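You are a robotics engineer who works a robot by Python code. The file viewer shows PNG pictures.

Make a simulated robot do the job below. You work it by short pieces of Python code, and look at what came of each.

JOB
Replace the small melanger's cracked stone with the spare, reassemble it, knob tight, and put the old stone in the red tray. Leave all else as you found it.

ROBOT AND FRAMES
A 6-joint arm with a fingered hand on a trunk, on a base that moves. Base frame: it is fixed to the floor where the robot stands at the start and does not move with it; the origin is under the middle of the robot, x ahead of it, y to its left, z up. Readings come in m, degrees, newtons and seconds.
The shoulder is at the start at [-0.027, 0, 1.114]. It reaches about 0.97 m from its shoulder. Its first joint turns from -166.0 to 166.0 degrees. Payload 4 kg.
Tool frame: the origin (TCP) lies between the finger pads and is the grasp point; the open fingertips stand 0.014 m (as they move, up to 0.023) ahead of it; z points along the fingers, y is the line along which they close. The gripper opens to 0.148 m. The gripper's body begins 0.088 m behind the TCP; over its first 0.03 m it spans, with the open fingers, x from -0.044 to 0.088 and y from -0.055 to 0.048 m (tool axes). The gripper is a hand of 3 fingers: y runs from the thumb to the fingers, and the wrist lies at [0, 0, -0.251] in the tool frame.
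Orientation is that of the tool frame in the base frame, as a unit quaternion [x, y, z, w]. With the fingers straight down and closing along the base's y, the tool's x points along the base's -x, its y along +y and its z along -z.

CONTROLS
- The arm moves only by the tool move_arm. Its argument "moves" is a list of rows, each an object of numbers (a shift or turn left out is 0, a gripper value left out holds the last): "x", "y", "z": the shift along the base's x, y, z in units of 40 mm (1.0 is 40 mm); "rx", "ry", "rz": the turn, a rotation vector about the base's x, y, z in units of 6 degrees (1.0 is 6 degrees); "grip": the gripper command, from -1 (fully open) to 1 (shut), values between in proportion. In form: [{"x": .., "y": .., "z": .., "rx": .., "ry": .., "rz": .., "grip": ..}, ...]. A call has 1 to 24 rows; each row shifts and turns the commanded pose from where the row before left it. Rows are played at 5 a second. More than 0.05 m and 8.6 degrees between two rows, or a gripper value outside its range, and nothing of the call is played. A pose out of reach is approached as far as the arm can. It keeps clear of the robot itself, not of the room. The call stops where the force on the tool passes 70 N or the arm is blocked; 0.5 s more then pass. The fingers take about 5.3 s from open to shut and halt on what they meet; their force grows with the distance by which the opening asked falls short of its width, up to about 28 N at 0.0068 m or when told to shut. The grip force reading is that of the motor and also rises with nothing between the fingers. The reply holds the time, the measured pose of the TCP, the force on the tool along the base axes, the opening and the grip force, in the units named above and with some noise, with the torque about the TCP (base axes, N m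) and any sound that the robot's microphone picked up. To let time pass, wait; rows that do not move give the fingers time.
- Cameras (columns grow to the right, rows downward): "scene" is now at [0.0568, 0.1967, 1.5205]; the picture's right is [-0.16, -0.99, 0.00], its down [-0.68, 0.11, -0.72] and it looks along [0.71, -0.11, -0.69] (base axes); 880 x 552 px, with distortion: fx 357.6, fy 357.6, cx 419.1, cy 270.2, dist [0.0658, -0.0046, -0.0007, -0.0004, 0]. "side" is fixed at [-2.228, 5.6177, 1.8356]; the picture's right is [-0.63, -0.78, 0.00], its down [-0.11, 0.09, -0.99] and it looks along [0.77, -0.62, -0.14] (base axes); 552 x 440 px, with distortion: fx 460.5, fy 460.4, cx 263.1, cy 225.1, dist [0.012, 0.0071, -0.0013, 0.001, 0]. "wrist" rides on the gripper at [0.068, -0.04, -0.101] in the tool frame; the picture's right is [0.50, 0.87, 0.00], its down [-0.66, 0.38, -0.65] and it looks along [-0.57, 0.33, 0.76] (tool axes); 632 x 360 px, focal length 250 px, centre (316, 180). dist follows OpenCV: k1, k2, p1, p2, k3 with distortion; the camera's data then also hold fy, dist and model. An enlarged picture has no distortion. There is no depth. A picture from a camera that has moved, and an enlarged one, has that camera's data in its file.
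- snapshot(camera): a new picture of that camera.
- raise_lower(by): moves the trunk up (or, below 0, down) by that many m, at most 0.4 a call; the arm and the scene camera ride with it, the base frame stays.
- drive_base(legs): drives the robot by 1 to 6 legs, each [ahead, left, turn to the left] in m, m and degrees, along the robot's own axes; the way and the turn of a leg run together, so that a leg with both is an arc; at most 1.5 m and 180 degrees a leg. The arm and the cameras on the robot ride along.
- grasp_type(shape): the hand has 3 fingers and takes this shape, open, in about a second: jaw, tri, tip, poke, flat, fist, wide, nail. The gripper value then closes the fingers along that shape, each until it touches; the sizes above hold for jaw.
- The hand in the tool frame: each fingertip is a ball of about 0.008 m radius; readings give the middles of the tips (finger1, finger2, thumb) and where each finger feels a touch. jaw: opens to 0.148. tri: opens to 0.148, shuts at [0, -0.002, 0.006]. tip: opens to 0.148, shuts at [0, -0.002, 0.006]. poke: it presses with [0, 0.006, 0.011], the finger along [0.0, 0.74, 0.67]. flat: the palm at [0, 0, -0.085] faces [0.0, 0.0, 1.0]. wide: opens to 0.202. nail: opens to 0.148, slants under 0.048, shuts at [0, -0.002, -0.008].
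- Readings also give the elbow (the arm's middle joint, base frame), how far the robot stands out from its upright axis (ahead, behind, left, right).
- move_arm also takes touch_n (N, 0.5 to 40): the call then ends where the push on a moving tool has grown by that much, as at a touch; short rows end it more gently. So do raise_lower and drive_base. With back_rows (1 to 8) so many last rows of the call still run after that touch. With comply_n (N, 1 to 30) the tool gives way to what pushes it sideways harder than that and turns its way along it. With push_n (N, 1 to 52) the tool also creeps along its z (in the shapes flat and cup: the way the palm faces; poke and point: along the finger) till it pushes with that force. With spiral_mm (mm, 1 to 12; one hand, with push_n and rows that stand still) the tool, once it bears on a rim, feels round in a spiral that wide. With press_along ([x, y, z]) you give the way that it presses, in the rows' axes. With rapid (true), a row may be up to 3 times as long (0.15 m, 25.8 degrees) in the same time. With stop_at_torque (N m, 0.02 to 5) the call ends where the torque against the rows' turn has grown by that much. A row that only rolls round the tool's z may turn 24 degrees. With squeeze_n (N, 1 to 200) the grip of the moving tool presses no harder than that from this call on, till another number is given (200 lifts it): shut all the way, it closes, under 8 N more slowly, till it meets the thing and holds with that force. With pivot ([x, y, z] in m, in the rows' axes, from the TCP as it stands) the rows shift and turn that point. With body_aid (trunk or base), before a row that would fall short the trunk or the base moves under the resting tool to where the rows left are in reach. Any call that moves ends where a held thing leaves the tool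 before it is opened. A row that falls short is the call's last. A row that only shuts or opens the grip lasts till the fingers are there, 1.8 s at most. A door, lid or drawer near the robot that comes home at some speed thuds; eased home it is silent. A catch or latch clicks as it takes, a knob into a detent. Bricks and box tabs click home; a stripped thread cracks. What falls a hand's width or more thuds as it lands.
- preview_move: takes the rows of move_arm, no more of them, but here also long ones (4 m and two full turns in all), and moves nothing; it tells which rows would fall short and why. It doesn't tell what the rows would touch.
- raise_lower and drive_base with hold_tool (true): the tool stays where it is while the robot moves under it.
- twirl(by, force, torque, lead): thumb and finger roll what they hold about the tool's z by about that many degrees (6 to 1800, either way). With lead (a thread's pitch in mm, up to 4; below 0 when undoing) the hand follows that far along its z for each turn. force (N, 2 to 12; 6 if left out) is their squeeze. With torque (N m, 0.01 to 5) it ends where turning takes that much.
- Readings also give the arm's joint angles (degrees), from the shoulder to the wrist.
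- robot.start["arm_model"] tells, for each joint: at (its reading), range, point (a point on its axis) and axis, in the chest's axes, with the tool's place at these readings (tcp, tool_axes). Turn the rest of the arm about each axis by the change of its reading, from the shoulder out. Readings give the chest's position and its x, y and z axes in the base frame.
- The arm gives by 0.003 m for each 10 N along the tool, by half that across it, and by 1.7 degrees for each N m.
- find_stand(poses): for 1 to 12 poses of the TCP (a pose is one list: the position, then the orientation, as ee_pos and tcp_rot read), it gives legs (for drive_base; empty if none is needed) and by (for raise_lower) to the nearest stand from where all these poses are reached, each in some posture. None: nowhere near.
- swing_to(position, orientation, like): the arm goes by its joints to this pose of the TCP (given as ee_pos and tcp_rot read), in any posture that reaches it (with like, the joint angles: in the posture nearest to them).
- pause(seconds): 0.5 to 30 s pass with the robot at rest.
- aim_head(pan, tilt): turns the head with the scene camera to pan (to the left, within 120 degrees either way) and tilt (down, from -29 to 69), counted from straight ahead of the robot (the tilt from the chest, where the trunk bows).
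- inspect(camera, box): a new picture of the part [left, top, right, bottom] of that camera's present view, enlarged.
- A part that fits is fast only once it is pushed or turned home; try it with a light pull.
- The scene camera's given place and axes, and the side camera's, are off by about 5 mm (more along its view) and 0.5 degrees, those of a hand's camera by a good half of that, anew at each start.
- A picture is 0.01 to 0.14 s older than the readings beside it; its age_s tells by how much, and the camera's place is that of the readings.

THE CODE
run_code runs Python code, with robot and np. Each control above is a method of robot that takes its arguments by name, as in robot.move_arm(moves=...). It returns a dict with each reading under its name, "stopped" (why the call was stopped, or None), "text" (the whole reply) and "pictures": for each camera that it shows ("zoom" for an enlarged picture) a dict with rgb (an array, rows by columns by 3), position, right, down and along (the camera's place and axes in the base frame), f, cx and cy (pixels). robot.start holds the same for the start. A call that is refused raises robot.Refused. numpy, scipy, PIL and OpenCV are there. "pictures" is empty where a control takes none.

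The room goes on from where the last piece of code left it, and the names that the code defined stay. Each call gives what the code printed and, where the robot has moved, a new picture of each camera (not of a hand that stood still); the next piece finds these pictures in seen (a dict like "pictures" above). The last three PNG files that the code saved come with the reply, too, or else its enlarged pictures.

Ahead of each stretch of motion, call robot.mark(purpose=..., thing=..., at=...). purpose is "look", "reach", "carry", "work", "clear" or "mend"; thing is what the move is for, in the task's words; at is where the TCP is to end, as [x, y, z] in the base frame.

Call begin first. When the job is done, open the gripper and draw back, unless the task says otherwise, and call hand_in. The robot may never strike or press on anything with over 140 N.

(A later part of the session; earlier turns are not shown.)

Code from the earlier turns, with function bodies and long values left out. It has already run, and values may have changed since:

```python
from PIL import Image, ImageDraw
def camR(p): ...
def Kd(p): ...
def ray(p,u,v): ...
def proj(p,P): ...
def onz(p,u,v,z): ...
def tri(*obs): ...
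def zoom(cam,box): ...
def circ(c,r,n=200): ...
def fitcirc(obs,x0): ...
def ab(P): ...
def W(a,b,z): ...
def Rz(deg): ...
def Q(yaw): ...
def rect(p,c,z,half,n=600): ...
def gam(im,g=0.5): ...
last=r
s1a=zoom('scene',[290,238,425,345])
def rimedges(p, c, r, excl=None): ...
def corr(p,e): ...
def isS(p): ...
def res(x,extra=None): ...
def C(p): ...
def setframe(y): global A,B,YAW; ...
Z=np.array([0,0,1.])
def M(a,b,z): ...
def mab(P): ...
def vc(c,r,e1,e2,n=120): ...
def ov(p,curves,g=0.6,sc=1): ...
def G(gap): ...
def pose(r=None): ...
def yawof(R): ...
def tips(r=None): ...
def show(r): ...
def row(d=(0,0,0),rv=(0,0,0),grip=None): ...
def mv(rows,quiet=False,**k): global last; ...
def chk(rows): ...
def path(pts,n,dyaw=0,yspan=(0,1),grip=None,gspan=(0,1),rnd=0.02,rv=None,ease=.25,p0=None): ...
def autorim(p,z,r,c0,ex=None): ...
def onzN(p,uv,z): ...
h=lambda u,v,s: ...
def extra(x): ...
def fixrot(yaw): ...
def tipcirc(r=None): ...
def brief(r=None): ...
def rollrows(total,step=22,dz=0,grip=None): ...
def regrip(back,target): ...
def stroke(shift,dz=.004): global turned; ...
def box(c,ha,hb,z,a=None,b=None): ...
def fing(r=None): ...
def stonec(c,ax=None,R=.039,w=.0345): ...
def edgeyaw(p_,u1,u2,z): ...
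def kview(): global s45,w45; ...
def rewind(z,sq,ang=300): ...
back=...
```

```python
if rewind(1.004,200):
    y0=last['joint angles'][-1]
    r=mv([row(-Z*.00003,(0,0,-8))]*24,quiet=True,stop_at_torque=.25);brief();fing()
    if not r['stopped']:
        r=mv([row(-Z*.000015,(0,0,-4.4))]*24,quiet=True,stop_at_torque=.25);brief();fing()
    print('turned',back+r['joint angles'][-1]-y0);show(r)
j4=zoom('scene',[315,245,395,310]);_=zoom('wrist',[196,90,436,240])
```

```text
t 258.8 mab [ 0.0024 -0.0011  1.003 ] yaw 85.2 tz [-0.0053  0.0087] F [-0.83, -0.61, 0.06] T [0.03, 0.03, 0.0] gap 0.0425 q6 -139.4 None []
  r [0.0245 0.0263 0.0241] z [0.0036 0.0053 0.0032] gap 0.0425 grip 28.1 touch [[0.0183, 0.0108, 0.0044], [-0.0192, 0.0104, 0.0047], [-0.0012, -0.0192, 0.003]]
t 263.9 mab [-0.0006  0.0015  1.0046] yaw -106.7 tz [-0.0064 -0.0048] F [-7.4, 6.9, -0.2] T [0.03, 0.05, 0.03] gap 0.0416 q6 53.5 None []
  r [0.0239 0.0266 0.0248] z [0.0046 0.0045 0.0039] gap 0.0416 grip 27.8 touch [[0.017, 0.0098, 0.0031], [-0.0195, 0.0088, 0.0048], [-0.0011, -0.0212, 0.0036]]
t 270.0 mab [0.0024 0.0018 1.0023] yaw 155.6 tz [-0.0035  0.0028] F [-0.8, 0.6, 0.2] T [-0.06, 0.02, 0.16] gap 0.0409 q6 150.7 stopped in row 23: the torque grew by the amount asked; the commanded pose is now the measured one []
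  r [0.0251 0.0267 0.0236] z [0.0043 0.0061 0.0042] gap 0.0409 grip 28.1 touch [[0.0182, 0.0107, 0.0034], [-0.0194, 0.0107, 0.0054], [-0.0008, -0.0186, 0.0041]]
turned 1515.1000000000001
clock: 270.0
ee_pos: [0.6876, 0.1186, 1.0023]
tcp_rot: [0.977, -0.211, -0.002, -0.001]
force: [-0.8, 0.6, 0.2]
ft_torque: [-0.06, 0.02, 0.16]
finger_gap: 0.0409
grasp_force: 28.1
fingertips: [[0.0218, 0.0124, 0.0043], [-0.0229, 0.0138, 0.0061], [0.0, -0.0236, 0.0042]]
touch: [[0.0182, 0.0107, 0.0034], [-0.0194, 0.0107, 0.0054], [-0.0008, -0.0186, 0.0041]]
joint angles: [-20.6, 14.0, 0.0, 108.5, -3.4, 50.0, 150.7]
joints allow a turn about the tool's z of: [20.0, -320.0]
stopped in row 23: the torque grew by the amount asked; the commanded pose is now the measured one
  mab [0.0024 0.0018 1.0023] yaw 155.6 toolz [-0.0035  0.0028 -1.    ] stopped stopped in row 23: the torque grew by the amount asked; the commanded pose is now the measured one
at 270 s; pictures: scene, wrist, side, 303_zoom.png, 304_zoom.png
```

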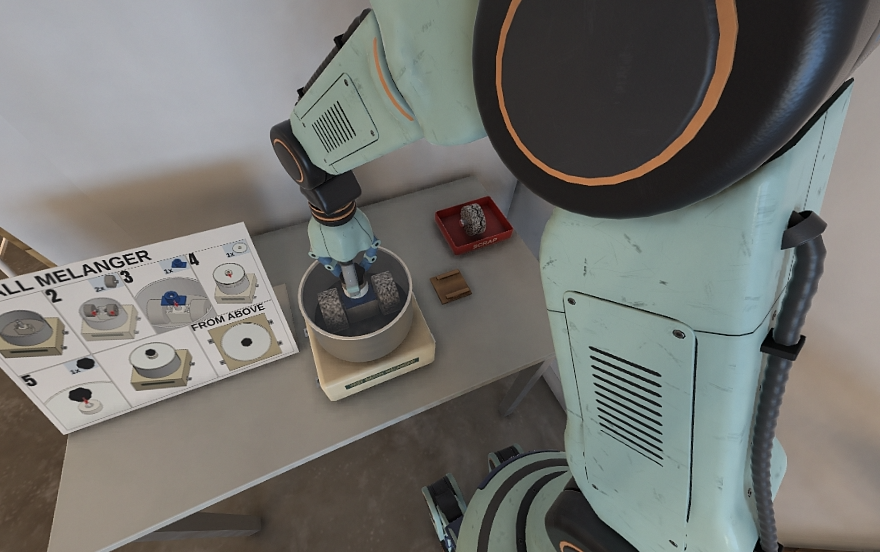

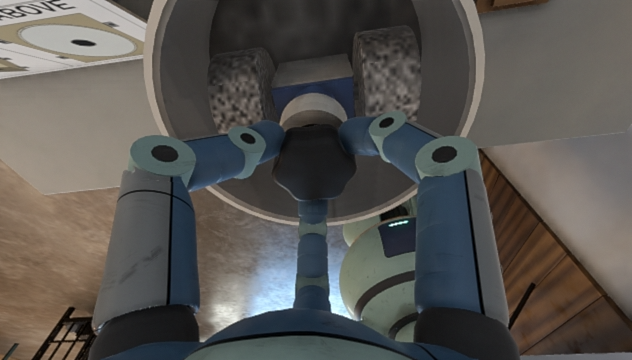

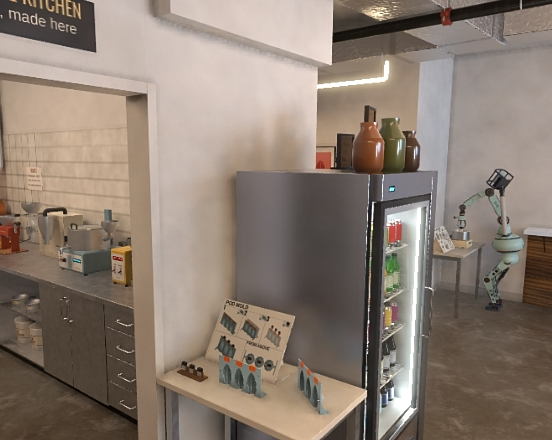

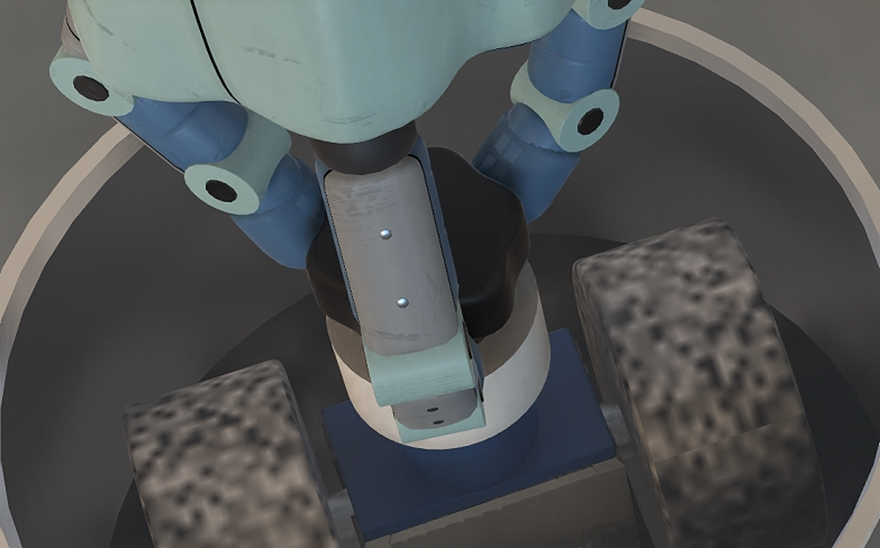

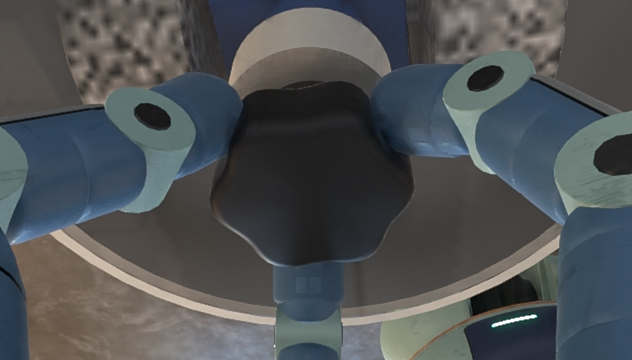

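```python
r=mv([row(rv=(0,0,-1))]*15,stop_at_torque=.42)
j5=zoom('scene',[315,245,395,310]);_=zoom('wrist',[196,90,436,240])
```

```text
clock: 274.1
ee_pos: [0.6881, 0.1181, 1.0022]
tcp_rot: [0.943, -0.334, -0.004, 0.0]
force: [0.6, -0.4, 0.1]
ft_torque: [-0.02, 0.02, 0.45]
finger_gap: 0.041
grasp_force: 28.3
fingertips: [[0.0218, 0.0124, 0.0043], [-0.0229, 0.0138, 0.0061], [0.0, -0.0236, 0.0042]]
touch: [[0.0174, 0.0106, 0.0038], [-0.0187, 0.0129, 0.0046], [-0.0016, -0.0191, 0.0038]]
joint angles: [-20.5, 14.1, 0.0, 108.2, -3.3, 50.3, 165.2]
joints allow a turn about the tool's z of: [0.0, -330.0]
  mab [0.0027 0.0011 1.0022] yaw 141.0 toolz [-0.0075  0.0027 -1.    ] stopped None
at 274 s; pictures: scene, wrist, side, 307_zoom.png, 308_zoom.png
```

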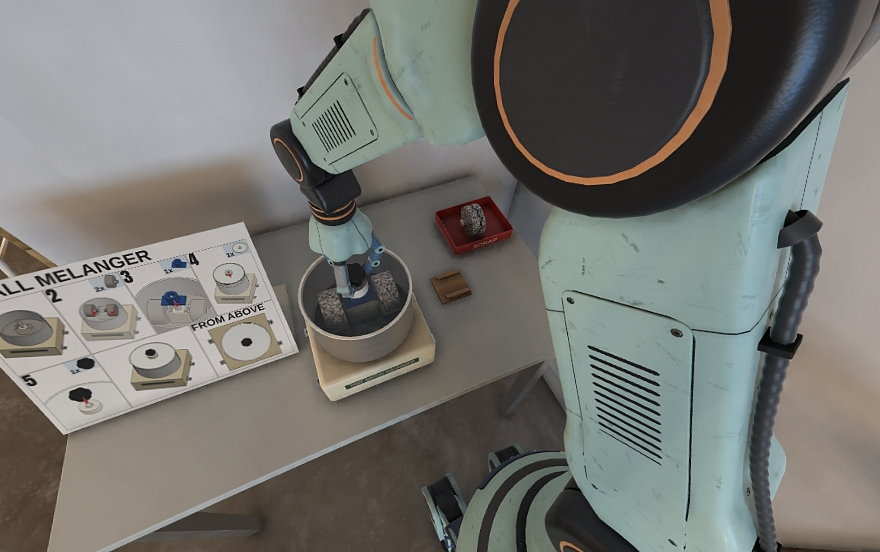

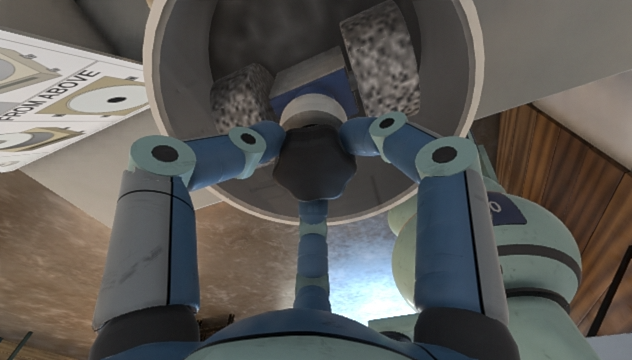

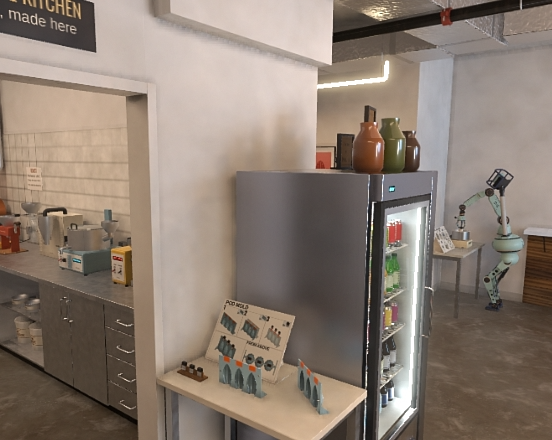

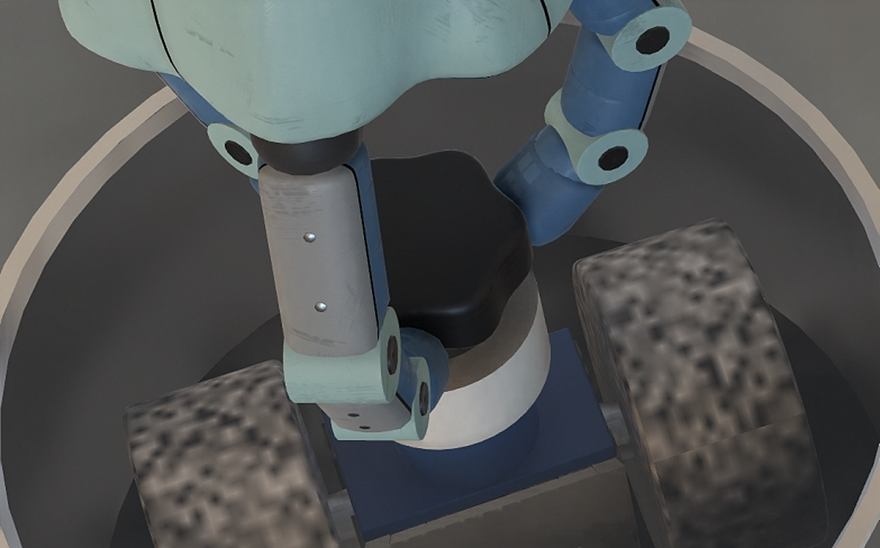

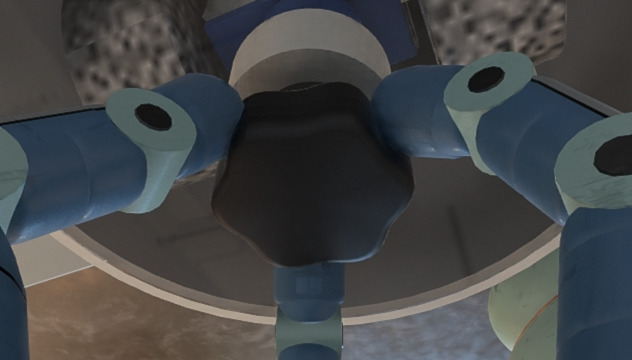

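```python
if rewind(1.003,200,ang=125):
    y0=last['joint angles'][-1];wA=zoom('wrist',[196,90,436,240])
    r=mv([row(rv=(0,0,-1.5))]*24,stop_at_torque=.75);print('turned',r['joint angles'][-1]-y0)
j6=zoom('scene',[315,245,395,310]);wB=zoom('wrist',[196,90,436,240])
```

```text
t 278.8 mab [ 0.0007 -0.0004  1.0032] yaw -94.9 tz [-0.0002 -0.0057] F [-0.84, 0.3, 0.12] T [0.01, 0.05, -0.01] gap 0.0383 q6 41.8 None []
  r [0.0268 0.0244 0.0245] z [0.0053 0.0054 0.0058] gap 0.0383 grip 28.4 touch [[0.0193, 0.0102, 0.0052], [-0.0174, 0.0082, 0.0047], [0.0001, -0.021, 0.0052]]
clock: 284.9
ee_pos: [0.6861, 0.1141, 1.0032]
tcp_rot: [0.855, 0.519, -0.004, 0.0]
force: [-0.1, -0.7, -0.3]
ft_torque: [-0.01, 0.04, 0.64]
finger_gap: 0.0385
grasp_force: 28.1
fingertips: [[0.0235, 0.0116, 0.0053], [-0.0212, 0.0107, 0.005], [-0.0002, -0.0255, 0.0054]]
touch: [[0.0192, 0.0083, 0.0044], [-0.0186, 0.0085, 0.0046], [0.0, -0.0223, 0.0053]]
joint angles: [-20.6, 13.8, 0.0, 108.8, -3.9, 50.2, 64.2]
joints allow a turn about the tool's z of: [100.0, -230.0]
stopped in row 18: the torque grew by the amount asked; the commanded pose is now the measured one
  mab [-0.0001 -0.0023  1.0032] yaw -117.5 toolz [-0.0068 -0.0042 -1.    ] stopped stopped in row 18: the torque grew by the amount asked; the commanded pose is now the measured one
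turned 22.400000000000006
at 285 s; pictures: scene, wrist, side, 311_zoom.png, 313_zoom.png, 314_zoom.png
```

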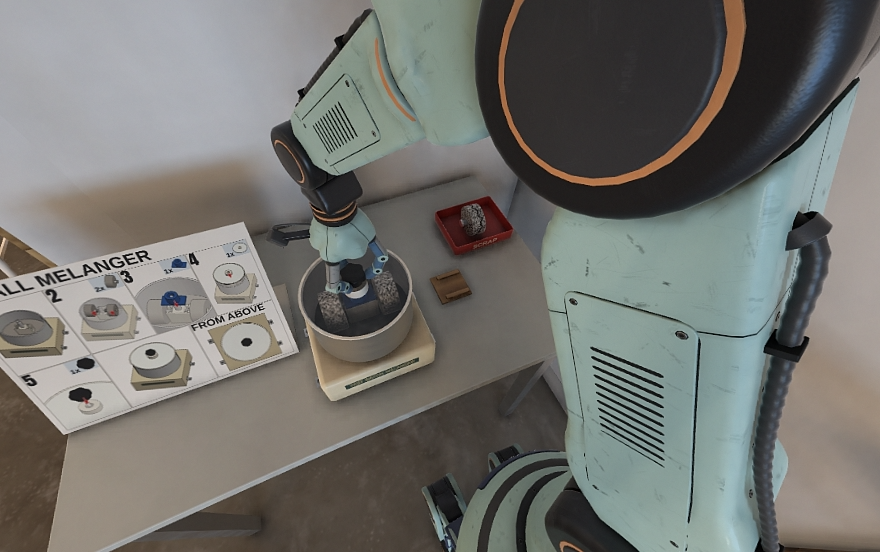

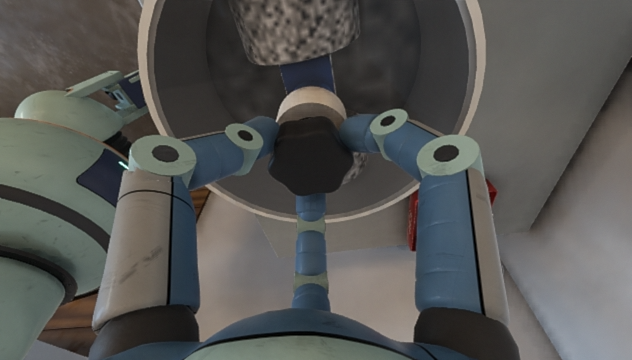

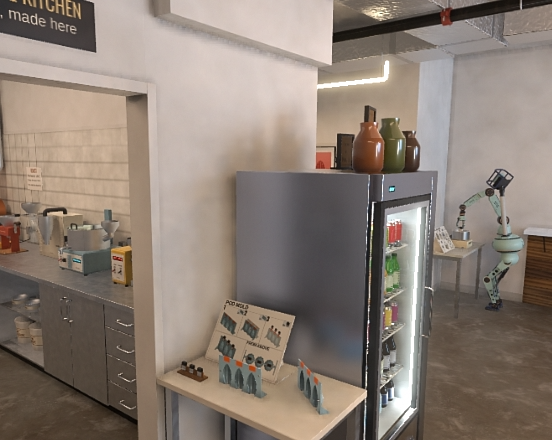

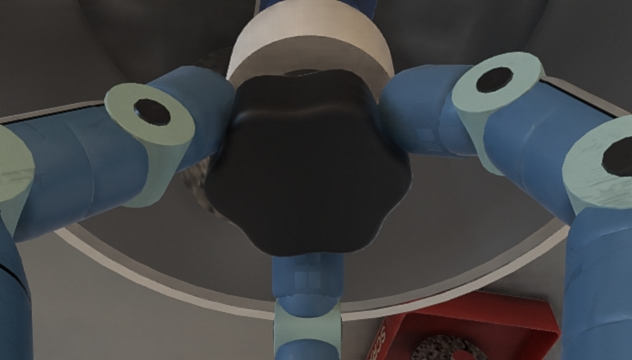

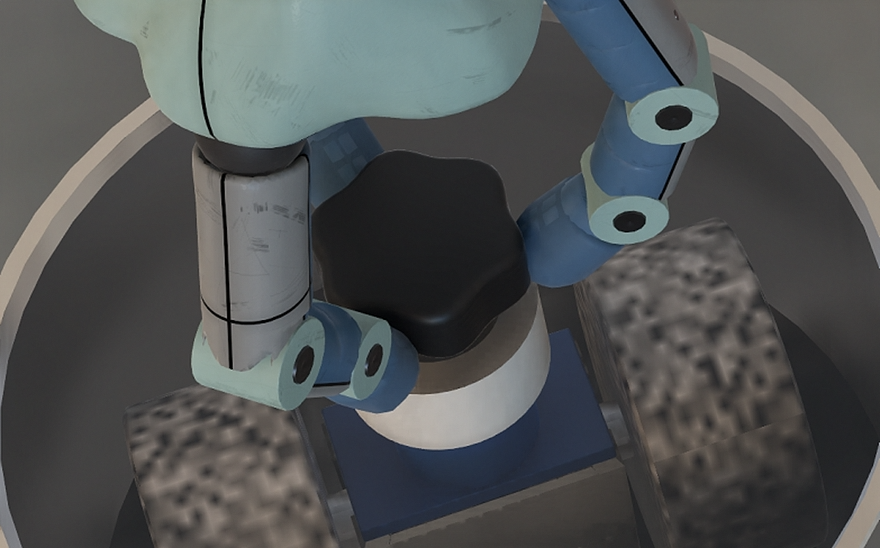

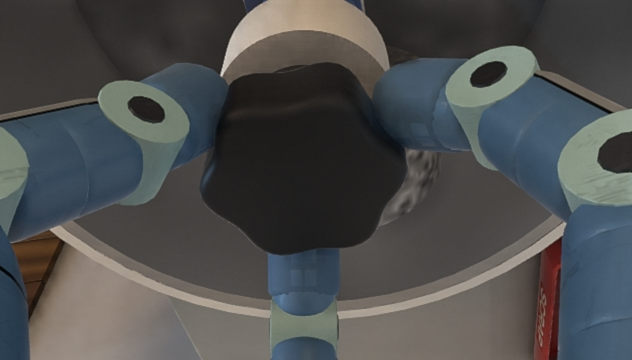

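```python
END=M(-.10,-.2,1.09)
robot.mark(purpose="clear",thing="knob",at=list(END))
p=pose()[0]
r=mv([row(grip=G(.062))]+path([p+Z*.075,END],16,grip=(G(.062),-1),rnd=.025))
f1=zoom('scene',[290,238,425,345]);f2=zoom('scene',[415,180,540,320]);f3=zoom('wrist',[330,40,632,300])
Image.fromarray(np.vstack([s1a['rgb'],f1['rgb']])).save('a.png');Image.fromarray(f2['rgb']).save('b.png');Image.fromarray(f3['rgb']).save('c.png')
```

```text
clock: 289.6
ee_pos: [0.6359, -0.0989, 1.0892]
tcp_rot: [0.86, 0.51, -0.002, -0.001]
force: [0.5, 0.2, 0.6]
ft_torque: [-0.02, -0.01, 0.03]
finger_gap: 0.1474
grasp_force: 0.1
fingertips: [[0.0705, 0.0408, 0.0066], [-0.0715, 0.0405, 0.0055], [0.0001, -0.0818, 0.0062]]
joint angles: [8.2, -10.6, 0.0, 124.2, 1.1, 58.5, 33.7]
joints allow a turn about the tool's z of: [130.0, -200.0]
  mab [-0.098  -0.198   1.0892] yaw -118.7 toolz [-0.0045 -0.0003 -1.    ] stopped None
at 290 s; pictures: scene, wrist, side, a.png, b.png, c.png
```

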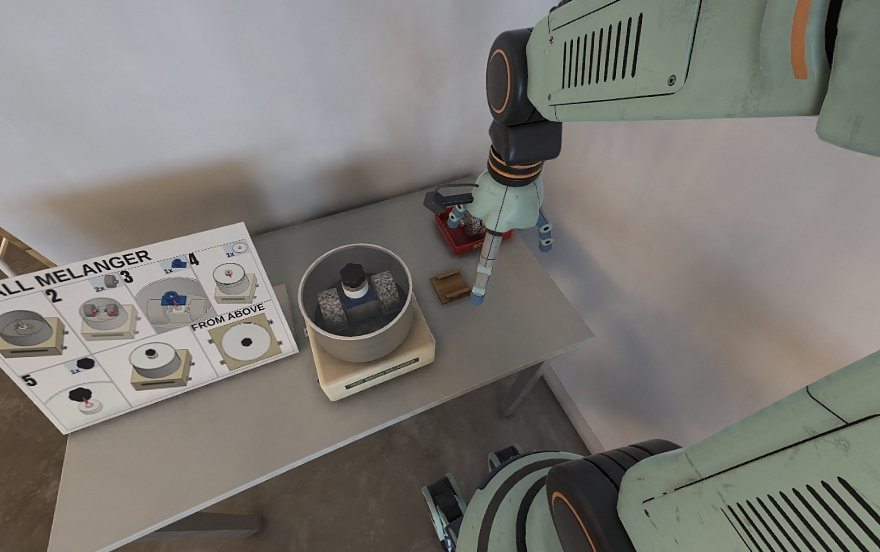

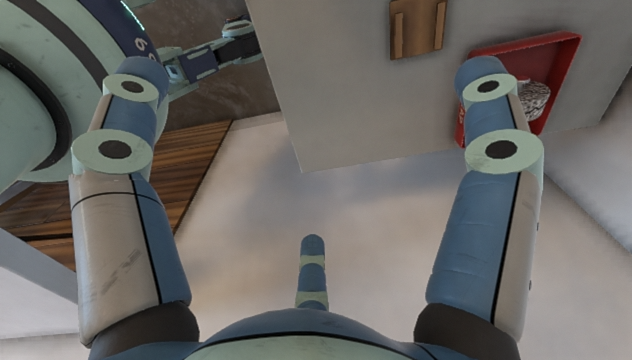

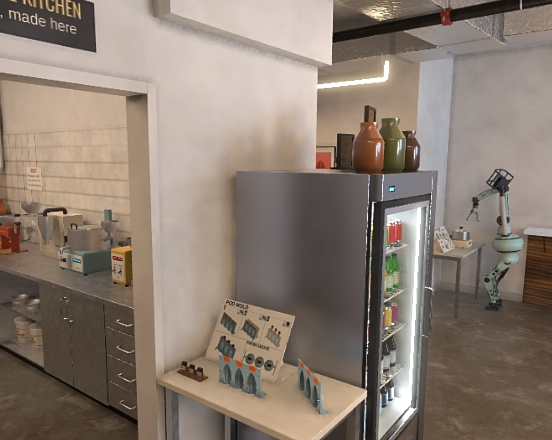

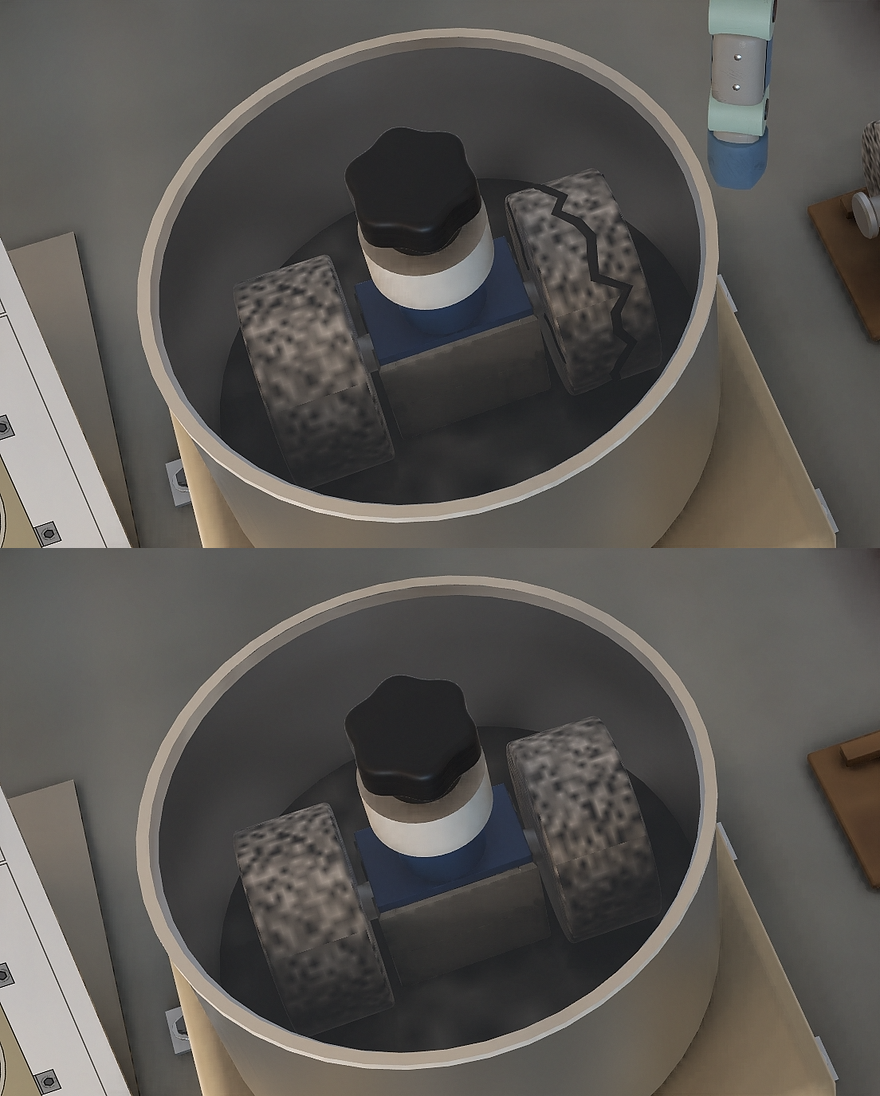

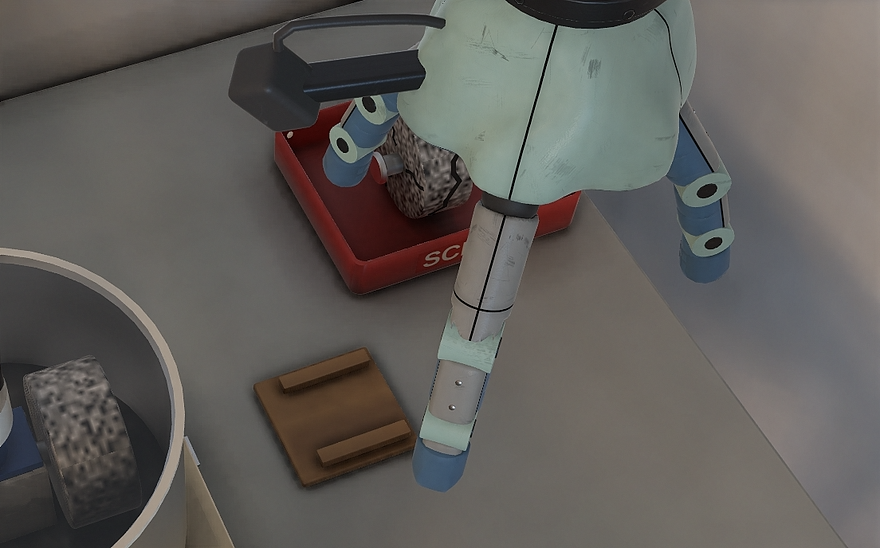

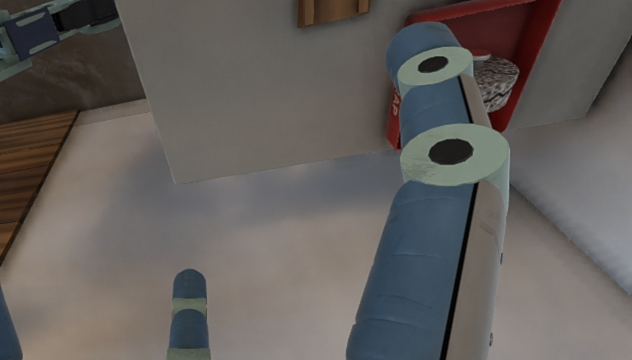

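Request:
hand_in()

```text
Handed in.
```

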